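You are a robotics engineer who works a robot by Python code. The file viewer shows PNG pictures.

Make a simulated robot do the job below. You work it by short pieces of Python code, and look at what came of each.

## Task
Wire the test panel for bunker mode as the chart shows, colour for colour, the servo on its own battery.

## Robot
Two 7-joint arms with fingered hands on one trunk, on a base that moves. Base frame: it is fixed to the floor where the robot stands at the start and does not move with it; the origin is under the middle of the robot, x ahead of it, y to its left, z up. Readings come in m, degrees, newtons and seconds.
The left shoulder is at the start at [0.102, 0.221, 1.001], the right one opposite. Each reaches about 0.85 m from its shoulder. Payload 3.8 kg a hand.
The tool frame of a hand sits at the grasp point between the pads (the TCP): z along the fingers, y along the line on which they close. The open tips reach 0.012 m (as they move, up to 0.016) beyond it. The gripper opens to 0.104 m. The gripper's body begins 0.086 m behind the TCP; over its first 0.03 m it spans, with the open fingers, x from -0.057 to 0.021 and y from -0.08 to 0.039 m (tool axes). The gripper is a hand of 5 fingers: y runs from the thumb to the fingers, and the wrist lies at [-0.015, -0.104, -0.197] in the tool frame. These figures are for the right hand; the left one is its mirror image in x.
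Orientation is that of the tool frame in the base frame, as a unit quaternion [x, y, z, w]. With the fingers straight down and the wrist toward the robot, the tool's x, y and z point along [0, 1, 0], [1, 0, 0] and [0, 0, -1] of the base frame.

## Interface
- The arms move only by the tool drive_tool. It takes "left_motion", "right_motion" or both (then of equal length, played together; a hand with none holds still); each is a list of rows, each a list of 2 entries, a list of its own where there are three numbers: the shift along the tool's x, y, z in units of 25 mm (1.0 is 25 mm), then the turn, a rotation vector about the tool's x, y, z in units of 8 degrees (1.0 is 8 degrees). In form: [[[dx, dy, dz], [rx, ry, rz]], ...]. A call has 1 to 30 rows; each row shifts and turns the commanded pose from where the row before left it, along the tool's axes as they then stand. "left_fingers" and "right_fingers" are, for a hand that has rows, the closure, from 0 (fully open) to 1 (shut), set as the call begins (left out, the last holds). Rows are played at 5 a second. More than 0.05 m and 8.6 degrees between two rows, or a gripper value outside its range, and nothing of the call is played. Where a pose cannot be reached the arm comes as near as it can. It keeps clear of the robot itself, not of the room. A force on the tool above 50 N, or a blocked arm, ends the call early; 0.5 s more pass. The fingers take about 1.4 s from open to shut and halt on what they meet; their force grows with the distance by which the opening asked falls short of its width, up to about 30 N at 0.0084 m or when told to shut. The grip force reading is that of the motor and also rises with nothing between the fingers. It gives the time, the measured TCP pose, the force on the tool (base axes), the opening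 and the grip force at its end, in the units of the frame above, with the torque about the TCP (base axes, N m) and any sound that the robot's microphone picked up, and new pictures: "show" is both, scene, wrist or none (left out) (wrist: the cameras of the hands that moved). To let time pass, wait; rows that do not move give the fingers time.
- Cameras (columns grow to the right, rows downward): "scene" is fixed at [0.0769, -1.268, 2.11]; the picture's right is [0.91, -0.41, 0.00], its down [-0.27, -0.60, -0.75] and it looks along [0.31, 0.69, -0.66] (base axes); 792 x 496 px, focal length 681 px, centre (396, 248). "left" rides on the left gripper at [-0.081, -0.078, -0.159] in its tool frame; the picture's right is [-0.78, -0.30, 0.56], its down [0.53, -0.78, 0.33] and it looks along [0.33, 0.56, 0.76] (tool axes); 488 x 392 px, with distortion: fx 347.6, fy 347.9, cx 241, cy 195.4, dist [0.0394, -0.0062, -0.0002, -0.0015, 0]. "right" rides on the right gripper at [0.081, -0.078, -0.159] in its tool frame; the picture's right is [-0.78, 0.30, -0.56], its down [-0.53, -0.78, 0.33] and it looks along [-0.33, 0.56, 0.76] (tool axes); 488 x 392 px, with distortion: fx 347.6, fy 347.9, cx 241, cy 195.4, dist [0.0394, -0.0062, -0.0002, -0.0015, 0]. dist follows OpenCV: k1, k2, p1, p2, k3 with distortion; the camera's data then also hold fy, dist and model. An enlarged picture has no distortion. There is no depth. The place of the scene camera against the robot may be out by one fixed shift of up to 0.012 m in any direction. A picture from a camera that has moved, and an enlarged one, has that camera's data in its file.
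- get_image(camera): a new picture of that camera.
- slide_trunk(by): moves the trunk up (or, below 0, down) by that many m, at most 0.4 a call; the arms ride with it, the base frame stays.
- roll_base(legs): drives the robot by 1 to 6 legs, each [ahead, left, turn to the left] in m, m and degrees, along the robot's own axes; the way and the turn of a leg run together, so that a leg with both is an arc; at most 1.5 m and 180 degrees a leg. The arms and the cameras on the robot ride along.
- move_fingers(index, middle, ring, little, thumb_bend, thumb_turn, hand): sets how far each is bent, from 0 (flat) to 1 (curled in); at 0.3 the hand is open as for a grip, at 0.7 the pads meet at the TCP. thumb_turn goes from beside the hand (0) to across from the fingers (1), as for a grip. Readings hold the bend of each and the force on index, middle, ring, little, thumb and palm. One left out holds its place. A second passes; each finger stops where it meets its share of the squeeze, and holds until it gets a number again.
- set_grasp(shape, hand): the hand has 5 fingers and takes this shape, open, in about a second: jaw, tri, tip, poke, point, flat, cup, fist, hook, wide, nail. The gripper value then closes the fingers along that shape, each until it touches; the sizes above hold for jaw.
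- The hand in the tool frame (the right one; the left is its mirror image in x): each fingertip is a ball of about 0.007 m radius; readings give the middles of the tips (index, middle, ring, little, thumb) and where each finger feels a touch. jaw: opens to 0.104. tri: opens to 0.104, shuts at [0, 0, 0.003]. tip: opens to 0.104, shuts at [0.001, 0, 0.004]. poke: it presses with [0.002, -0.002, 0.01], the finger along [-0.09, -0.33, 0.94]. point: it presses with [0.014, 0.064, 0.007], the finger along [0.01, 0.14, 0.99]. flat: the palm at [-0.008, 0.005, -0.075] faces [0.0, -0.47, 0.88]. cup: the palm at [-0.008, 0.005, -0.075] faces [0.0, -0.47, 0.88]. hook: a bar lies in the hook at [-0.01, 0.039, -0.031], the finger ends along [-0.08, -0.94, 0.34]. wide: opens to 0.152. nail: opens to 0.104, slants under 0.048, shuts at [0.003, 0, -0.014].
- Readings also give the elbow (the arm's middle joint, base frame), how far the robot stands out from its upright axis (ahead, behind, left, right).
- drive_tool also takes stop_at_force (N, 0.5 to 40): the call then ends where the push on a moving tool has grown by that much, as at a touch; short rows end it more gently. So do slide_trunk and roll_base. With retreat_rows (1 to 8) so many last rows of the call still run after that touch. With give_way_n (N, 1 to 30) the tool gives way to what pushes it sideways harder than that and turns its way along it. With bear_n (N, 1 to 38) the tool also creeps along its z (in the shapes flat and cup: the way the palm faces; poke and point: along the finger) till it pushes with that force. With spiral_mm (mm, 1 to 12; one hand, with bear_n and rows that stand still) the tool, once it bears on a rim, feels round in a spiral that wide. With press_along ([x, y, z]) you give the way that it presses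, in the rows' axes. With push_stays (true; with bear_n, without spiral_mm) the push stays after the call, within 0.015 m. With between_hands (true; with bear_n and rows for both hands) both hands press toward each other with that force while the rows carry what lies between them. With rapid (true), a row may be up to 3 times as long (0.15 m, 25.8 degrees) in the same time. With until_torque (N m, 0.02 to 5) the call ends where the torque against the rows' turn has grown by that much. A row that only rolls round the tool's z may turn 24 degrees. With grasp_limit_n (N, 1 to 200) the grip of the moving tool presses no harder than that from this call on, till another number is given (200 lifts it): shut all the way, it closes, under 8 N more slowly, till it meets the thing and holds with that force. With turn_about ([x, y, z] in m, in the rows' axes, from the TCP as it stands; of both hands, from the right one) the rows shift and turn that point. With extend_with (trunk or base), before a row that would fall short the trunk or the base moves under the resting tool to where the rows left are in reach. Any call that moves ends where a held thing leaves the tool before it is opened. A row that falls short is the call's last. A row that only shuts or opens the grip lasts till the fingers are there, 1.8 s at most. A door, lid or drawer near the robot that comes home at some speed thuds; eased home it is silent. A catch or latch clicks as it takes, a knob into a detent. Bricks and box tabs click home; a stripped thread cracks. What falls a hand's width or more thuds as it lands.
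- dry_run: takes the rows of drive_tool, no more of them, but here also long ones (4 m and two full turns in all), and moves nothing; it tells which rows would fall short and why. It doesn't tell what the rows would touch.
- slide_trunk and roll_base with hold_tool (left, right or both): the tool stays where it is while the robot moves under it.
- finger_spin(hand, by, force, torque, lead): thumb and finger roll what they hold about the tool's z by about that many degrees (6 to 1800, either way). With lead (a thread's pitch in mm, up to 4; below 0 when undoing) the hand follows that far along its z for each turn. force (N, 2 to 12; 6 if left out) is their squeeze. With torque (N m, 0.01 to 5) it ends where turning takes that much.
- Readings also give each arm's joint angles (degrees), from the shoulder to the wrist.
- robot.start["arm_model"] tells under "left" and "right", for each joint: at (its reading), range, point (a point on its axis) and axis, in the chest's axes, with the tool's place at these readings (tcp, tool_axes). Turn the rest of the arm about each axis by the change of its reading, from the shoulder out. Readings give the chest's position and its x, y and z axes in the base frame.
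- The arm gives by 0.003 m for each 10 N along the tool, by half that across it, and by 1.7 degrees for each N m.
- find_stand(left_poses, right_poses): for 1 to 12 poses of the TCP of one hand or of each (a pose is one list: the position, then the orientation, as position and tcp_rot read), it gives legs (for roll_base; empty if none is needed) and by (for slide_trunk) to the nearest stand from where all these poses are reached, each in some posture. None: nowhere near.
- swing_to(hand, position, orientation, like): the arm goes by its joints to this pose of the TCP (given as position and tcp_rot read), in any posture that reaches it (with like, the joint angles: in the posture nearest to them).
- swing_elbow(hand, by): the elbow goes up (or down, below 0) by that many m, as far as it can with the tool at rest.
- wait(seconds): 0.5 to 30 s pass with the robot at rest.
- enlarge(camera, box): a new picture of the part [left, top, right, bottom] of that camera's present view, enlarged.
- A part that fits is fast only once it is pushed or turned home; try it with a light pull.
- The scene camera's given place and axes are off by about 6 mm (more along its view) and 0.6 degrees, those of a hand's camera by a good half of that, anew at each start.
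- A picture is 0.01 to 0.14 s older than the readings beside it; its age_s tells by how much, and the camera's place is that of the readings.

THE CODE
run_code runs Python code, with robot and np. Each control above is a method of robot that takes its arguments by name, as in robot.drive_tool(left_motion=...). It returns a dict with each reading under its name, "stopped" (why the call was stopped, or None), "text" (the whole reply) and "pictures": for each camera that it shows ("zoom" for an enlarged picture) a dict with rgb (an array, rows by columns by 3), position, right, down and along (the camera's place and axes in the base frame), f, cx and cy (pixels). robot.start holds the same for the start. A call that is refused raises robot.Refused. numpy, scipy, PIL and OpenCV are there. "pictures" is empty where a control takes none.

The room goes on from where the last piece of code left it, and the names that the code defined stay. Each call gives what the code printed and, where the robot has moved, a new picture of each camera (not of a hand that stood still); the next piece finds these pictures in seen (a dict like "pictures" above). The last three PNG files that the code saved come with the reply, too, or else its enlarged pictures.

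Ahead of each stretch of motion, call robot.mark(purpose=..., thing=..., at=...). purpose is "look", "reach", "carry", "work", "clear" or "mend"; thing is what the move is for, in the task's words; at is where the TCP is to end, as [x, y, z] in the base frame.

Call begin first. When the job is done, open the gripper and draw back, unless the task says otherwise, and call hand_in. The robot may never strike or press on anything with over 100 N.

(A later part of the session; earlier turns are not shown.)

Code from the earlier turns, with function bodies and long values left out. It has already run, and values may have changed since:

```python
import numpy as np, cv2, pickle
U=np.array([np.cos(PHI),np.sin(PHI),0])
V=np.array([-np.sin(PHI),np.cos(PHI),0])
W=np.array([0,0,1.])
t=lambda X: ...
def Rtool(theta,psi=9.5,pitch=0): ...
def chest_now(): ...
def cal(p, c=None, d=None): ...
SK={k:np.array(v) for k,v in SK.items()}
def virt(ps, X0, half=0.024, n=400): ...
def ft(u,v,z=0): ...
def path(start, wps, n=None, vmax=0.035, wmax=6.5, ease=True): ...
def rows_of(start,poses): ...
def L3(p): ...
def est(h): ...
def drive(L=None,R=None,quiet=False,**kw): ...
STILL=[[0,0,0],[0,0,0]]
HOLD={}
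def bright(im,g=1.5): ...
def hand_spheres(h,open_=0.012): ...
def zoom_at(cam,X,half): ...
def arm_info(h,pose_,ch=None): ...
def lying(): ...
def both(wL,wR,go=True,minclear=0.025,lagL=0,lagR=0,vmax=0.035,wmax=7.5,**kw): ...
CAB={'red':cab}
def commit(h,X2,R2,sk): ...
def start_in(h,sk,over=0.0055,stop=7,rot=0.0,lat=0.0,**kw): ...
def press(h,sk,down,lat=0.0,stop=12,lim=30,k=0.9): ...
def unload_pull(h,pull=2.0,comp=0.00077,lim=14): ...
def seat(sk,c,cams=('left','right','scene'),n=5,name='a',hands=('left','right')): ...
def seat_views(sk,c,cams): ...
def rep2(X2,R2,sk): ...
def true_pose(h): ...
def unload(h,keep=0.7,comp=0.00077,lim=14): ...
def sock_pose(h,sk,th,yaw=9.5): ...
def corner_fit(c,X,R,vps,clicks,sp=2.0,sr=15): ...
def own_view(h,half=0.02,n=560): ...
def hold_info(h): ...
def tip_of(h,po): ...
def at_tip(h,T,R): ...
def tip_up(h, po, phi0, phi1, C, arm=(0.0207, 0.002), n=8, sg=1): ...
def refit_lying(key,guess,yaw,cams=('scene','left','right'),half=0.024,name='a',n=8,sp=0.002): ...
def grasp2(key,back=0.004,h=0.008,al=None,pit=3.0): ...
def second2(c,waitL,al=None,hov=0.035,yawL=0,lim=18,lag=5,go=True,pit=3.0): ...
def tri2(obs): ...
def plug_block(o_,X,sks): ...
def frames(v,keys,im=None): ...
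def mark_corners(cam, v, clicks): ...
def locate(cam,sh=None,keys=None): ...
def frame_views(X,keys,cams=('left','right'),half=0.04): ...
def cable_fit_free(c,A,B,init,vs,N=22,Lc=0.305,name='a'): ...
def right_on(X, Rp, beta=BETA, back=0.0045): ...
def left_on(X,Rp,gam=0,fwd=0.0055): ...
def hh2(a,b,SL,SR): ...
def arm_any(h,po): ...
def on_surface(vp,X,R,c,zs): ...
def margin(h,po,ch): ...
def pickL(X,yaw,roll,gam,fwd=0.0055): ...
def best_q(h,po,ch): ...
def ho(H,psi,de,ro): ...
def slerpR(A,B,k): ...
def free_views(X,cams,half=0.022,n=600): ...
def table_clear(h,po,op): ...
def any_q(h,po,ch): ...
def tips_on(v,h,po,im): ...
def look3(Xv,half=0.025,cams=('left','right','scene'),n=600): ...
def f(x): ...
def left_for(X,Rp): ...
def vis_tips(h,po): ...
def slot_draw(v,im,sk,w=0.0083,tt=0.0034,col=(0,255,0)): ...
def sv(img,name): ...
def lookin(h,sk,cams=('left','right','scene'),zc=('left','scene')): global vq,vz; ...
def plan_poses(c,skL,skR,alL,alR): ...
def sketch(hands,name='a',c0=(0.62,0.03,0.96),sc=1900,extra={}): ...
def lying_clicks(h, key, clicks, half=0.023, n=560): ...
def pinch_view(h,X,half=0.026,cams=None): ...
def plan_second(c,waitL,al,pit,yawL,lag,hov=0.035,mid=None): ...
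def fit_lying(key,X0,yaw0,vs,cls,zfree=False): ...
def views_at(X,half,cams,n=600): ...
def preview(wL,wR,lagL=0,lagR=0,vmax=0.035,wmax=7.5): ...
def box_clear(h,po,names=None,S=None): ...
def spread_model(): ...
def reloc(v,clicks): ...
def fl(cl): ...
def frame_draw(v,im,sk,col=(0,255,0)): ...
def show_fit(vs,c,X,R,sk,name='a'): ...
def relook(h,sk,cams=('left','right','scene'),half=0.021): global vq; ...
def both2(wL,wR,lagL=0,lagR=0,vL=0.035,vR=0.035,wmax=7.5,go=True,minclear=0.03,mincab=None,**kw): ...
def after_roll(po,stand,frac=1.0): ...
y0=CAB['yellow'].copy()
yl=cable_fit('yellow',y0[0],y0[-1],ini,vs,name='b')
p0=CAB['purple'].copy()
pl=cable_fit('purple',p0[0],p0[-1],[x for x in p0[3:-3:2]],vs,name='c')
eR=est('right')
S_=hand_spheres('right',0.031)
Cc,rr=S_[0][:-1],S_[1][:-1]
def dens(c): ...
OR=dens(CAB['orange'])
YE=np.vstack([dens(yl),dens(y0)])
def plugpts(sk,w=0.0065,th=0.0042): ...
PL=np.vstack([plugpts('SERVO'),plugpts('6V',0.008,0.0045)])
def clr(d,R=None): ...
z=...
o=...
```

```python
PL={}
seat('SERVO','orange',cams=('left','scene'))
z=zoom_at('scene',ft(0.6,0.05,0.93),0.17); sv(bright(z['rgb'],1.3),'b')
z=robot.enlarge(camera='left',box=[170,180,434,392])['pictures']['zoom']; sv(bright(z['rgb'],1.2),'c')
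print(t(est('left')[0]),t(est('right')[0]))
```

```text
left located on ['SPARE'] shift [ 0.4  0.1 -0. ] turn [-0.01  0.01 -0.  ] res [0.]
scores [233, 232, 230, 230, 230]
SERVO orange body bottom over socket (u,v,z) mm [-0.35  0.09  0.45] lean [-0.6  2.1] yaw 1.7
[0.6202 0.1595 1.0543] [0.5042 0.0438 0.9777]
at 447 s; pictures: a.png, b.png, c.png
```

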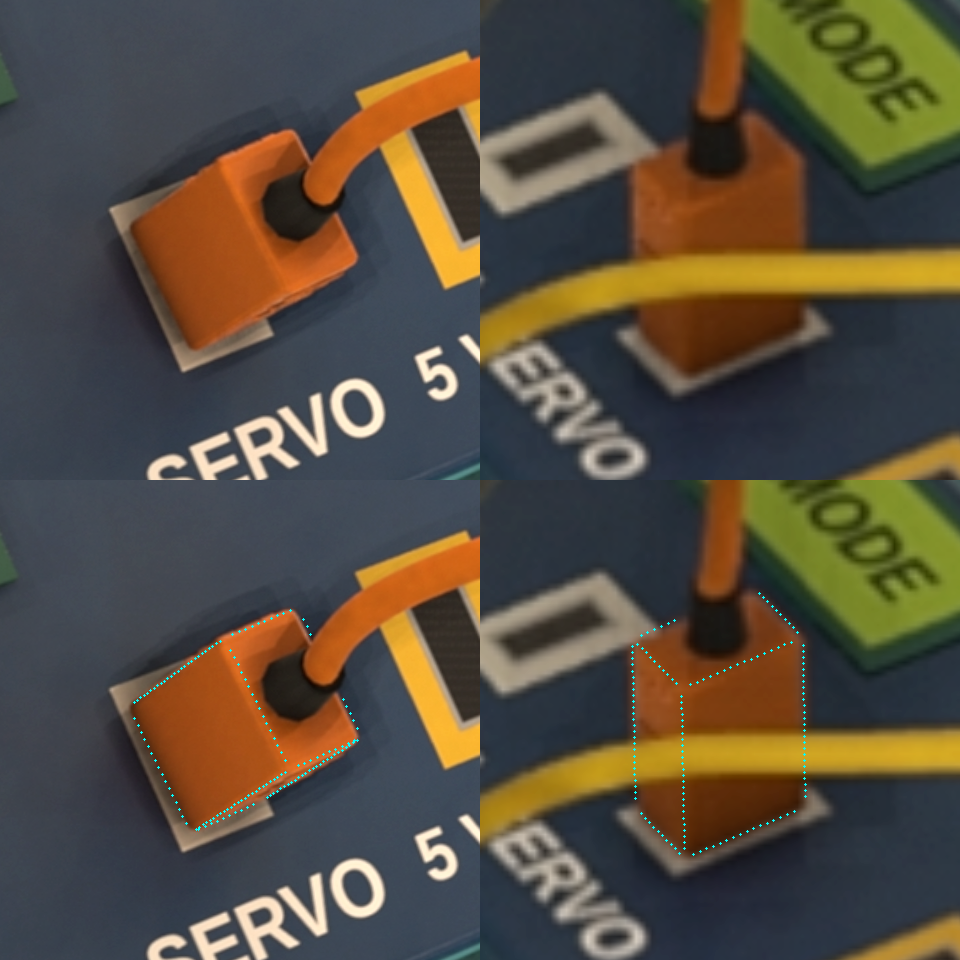

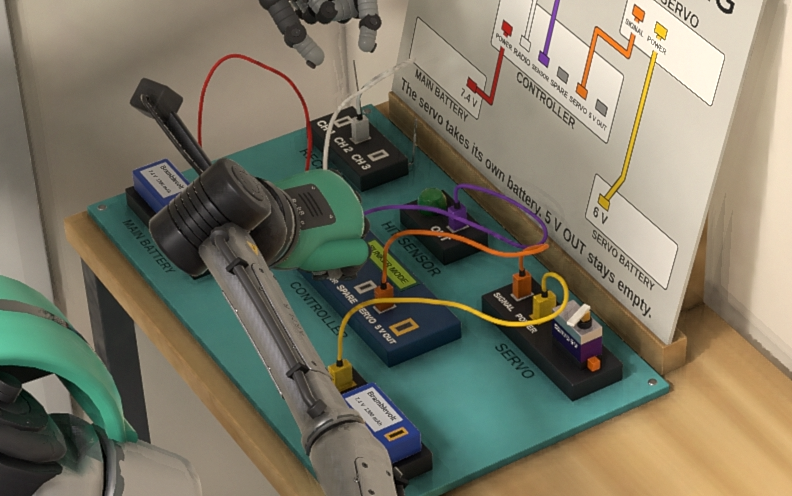

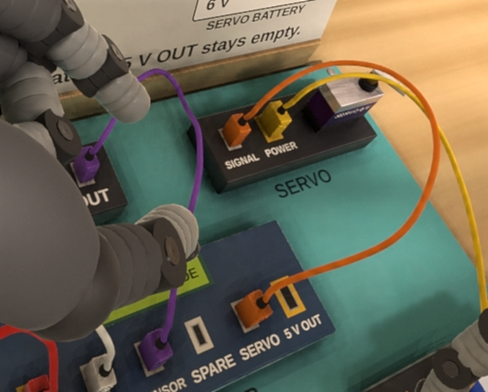

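```python
CAB['purple']=p0; CAB['yellow']=y0
sL,sR=est('left'),est('right')
fL=(ft(0.49,0.20,1.11),Rtool(45,3)); fR=(ft(0.47,-0.16,1.08),Rtool(-38,9.5))
print(best_q('left',fL,chest_now()),arm_info('left',fL),best_q('right',fR,chest_now()))
wL=[(ft(0.59,0.165,1.09),slerpR(sL[1],fL[1],0.3)),fL]; wR=[(ft(0.485,0.015,1.03),slerpR(sR[1],fR[1],0.25)),fR]
A,B=preview(wL,wR,vmax=0.03)
robot.mark(purpose='clear',thing='wired test panel',at=L3(fR[0]))
o=both(wL,wR,vmax=0.03,left_fingers=0.0,right_fingers=0.0)
```

```text
(-1, None) (-1, 9) (2, [138, 54, -141, 142, 39, -32, 129])
clear [0.136, 0.141, 0.151, 0.165, 0.187, 0.21, 0.235, 0.261, 0.289, 0.316, 0.333, 0.339]
apart [0.182, 0.184, 0.189, 0.199, 0.217, 0.237, 0.26, 0.285, 0.312, 0.338, 0.356, 0.362]
L cab [0.044, 0.046, 0.05, 0.057, 0.058, 0.059, 0.06, 0.065, 0.071, 0.078, 0.084, 0.086]
R cab [0.037, 0.049, 0.069, 0.084, 0.086, 0.094, 0.107, 0.123, 0.141, 0.16, 0.172, 0.177]
L box [0.164, 0.171, 0.183, 0.196, 0.202, 0.206, 0.211, 0.215, 0.219, 0.224, 0.228, 0.23]
R box [0.093, 0.104, 0.122, 0.134, 0.135, 0.14, 0.147, 0.153, 0.16, 0.169, 0.177, 0.179]
12 rows; hands clear 0.136; apart 0.182..0.362; chart 0.129 0.232; every row is in reach
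t 449.7 stopped None
  left p [0.4496, 0.277, 1.1074] F [0.4, 0.4, 0.3] T [0.04, 0.02, 0.0] w 0.0959 gf 0.0 ff [0.0, 0.0, 0.0, 0.1, 0.1, 0.0]
     q [-15.9, 61.3, 34.7, 112.9, 106.3, -70.1, 15.6] elbow(t) [0.09 0.36 1.13] tips [0.0003, 0.0573, 0.0035] [0.0001, -0.0597, 0.0007]
  right p [0.4903, -0.0795, 1.0782] F [0.2, -0.2, 1.0] T [0.0, 0.02, 0.0] w 0.0958 gf 0.1 ff [0.1, 0.0, 0.0, 0.0, 0.1, 0.0]
     q [47.0, 60.5, -50.5, 141.4, 47.1, -61.6, 88.2] elbow(t) [ 0.24 -0.59  1.15] tips [0.0005, 0.0573, 0.0023] [0.0007, -0.0589, 0.0015]
  extra {"left joints allow a turn about the tool's z of": [110.0, -180.0], "right joints allow a turn about the tool's z of": [90.0, -40.0]}
at 450 s; pictures: scene, right, left
```

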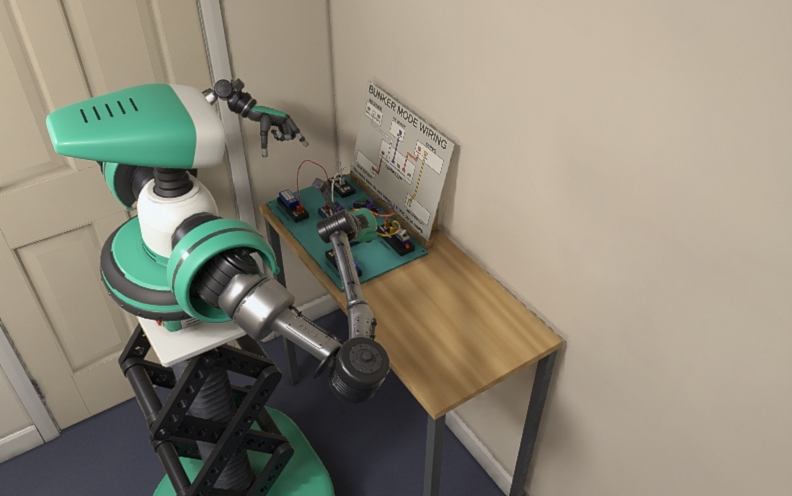

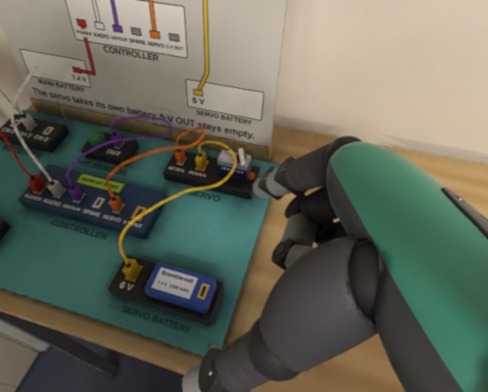

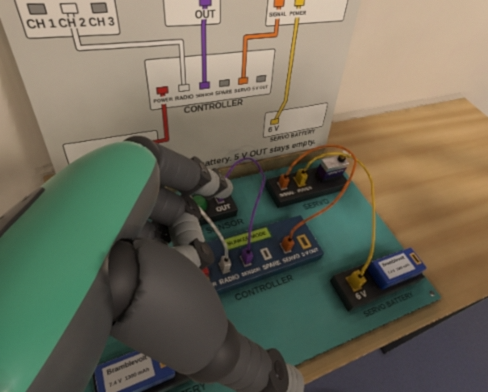

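```python
rowsI=[]
order=['74','CPOW','CH2','RADIO','OUT','SENSOR','SIG','SERVO','SPOW','6V']
for cam in('right','scene','left'):
    r=[]
    for k in order:
        X=SK[k]+W*0.009; z=zoom_at(cam,X,0.022)
        im=np.zeros((380,380,3),np.uint8) if z is None else bright(virt([cal(z)],X,0.022,380)['rgb'],1.3)
        im=np.ascontiguousarray(im); cv2.putText(im,k+' '+cam,(5,18),0,0.6,(255,255,255),2); r.append(im)
    rowsI.append(r)
sv(np.vstack([np.hstack(r[:5]) for r in rowsI]),'a'); sv(np.vstack([np.hstack(r[5:]) for r in rowsI]),'b')
z1=zoom_at('scene',ft(0.66,0.09,0.98),0.24); z2=robot.enlarge(camera='right',box=[0,0,300,345])['pictures']['zoom']
a=bright(z1['rgb'],1.2); b=bright(z2['rgb'],1.3); b=cv2.resize(b,(int(b.shape[1]*a.shape[0]/b.shape[0]),a.shape[0]))
sv(np.hstack([a,b]),'c')
```

```text
at 460 s; pictures: a.png, b.png, c.png
```

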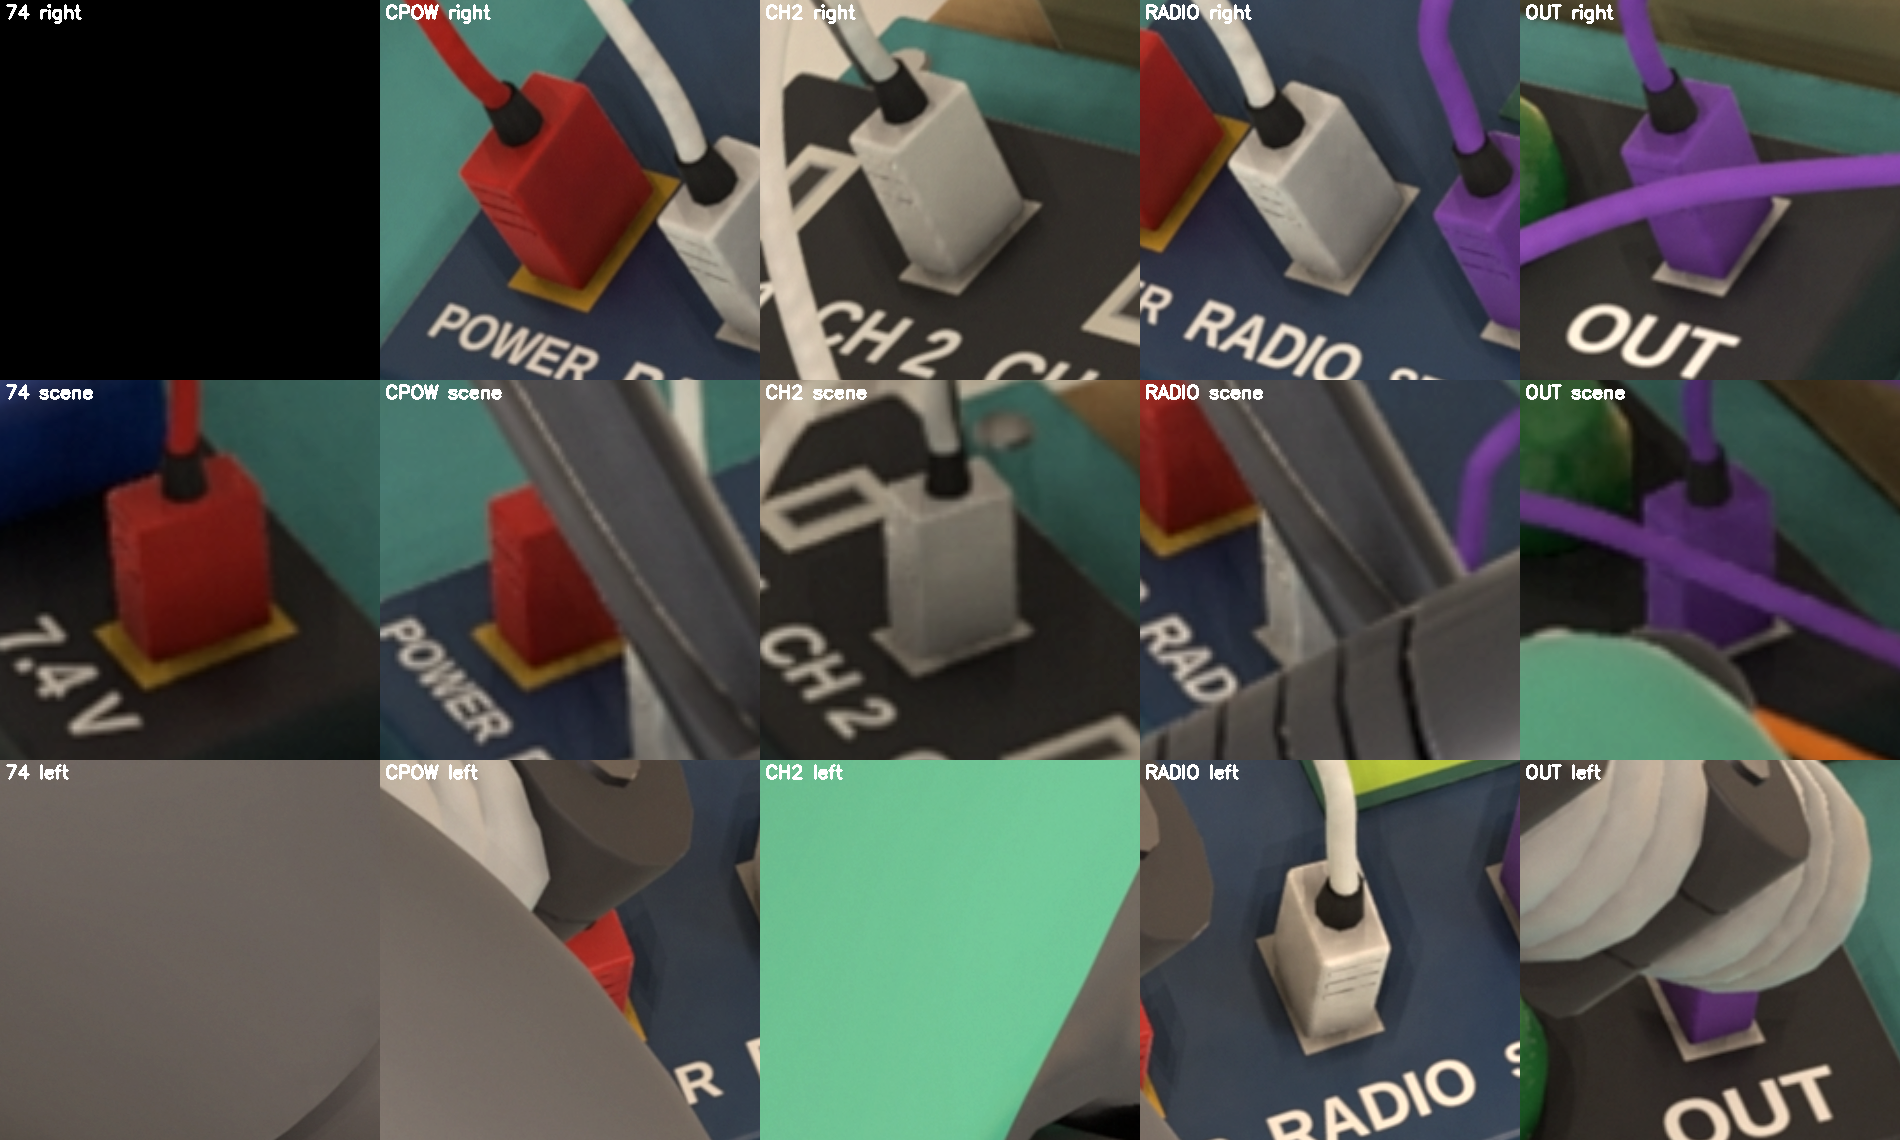

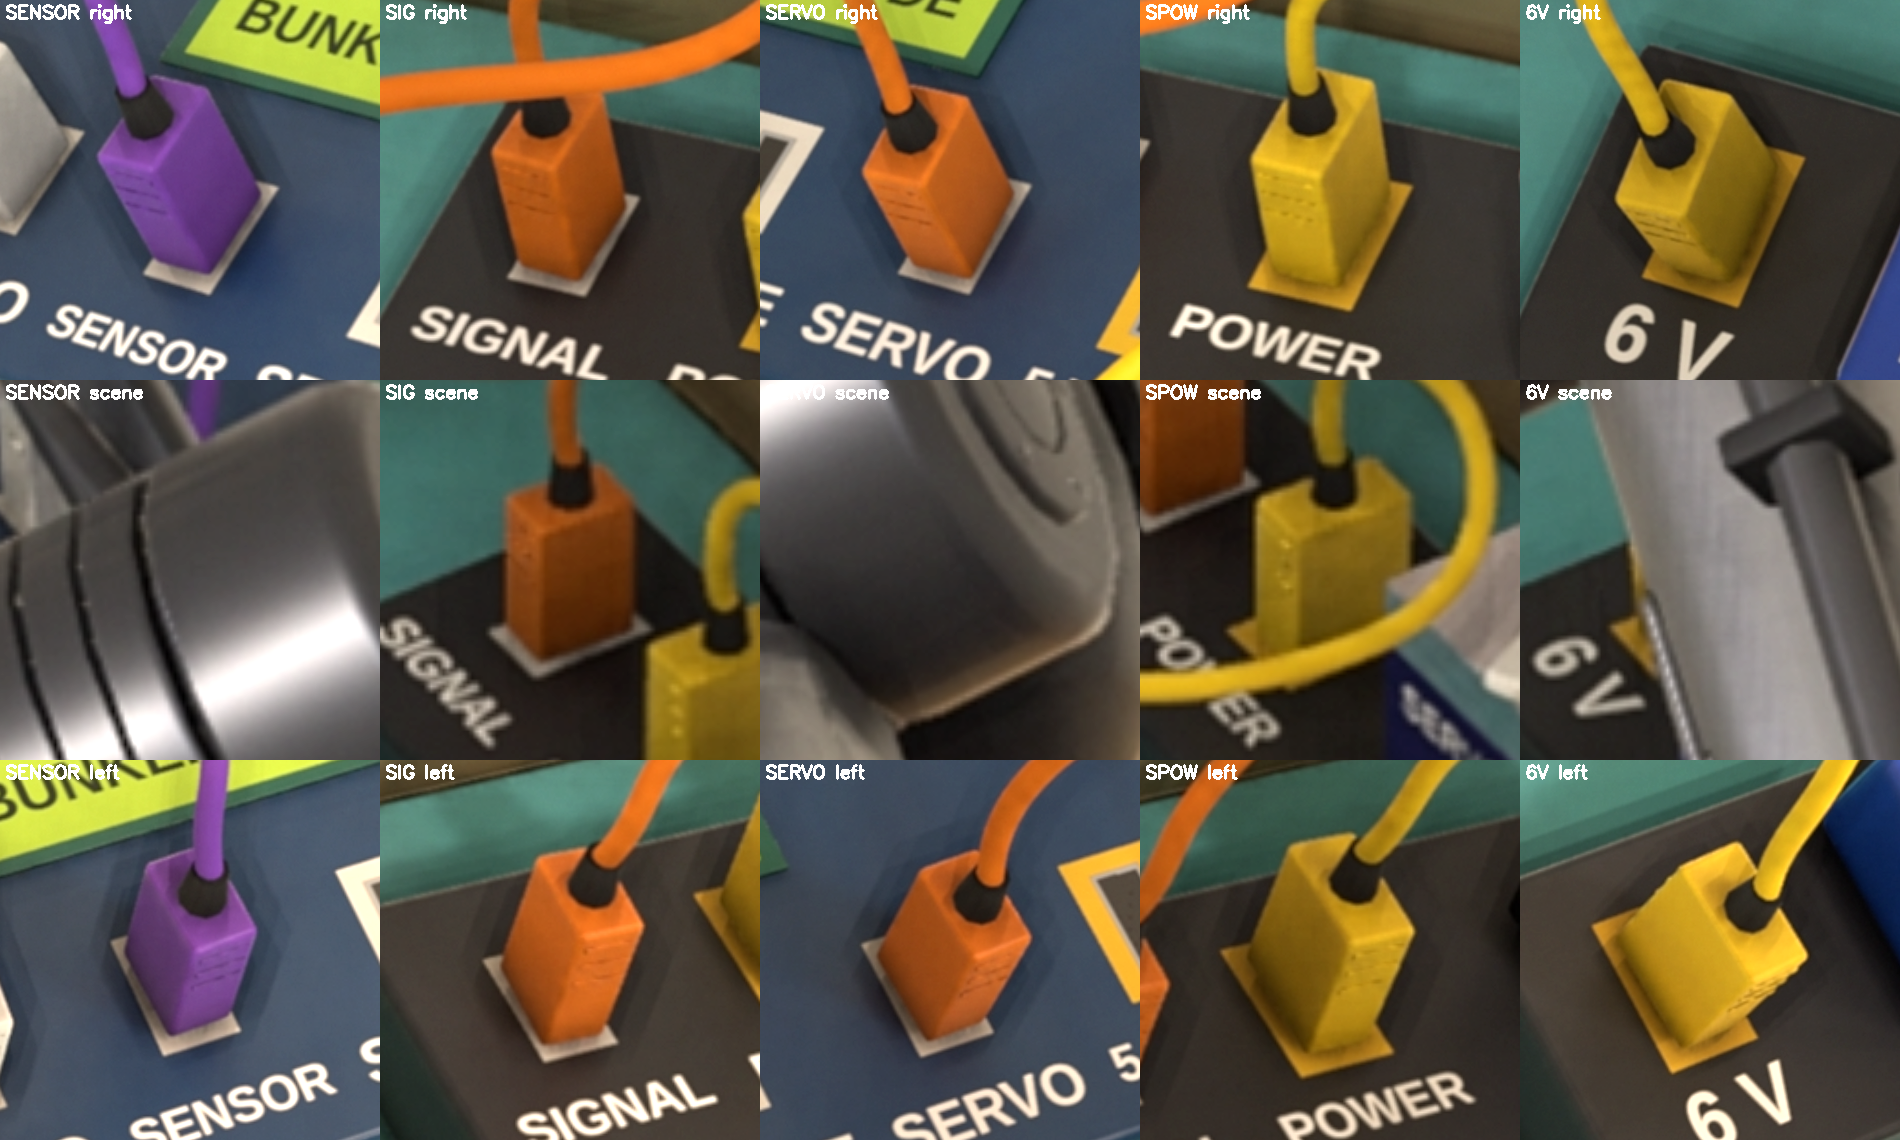

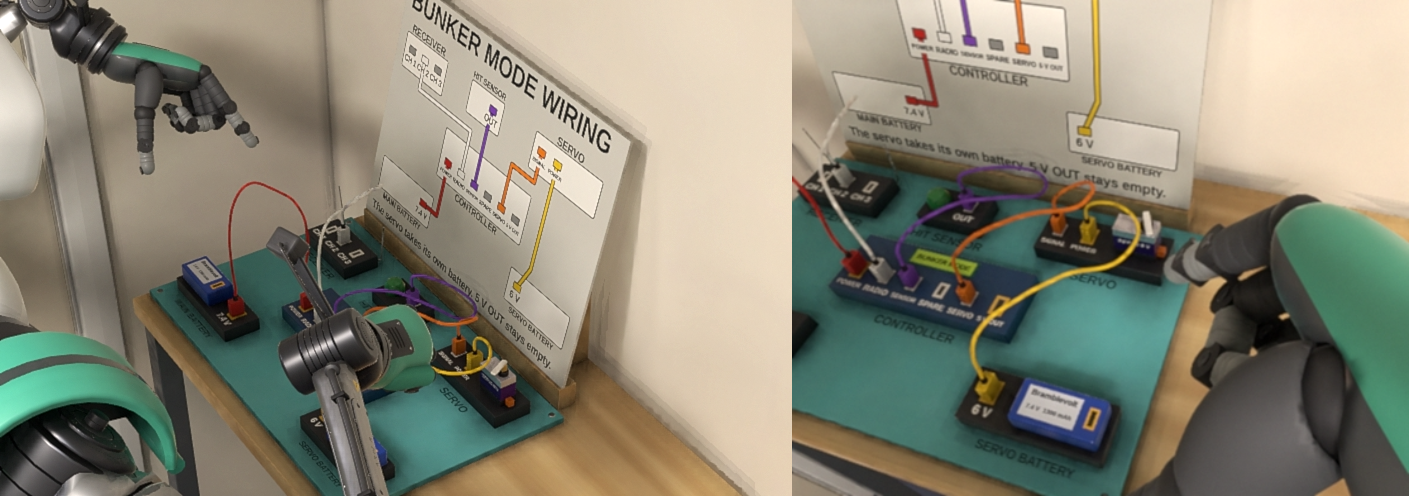

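Request:
hand_in()

```text
Handed in.
```

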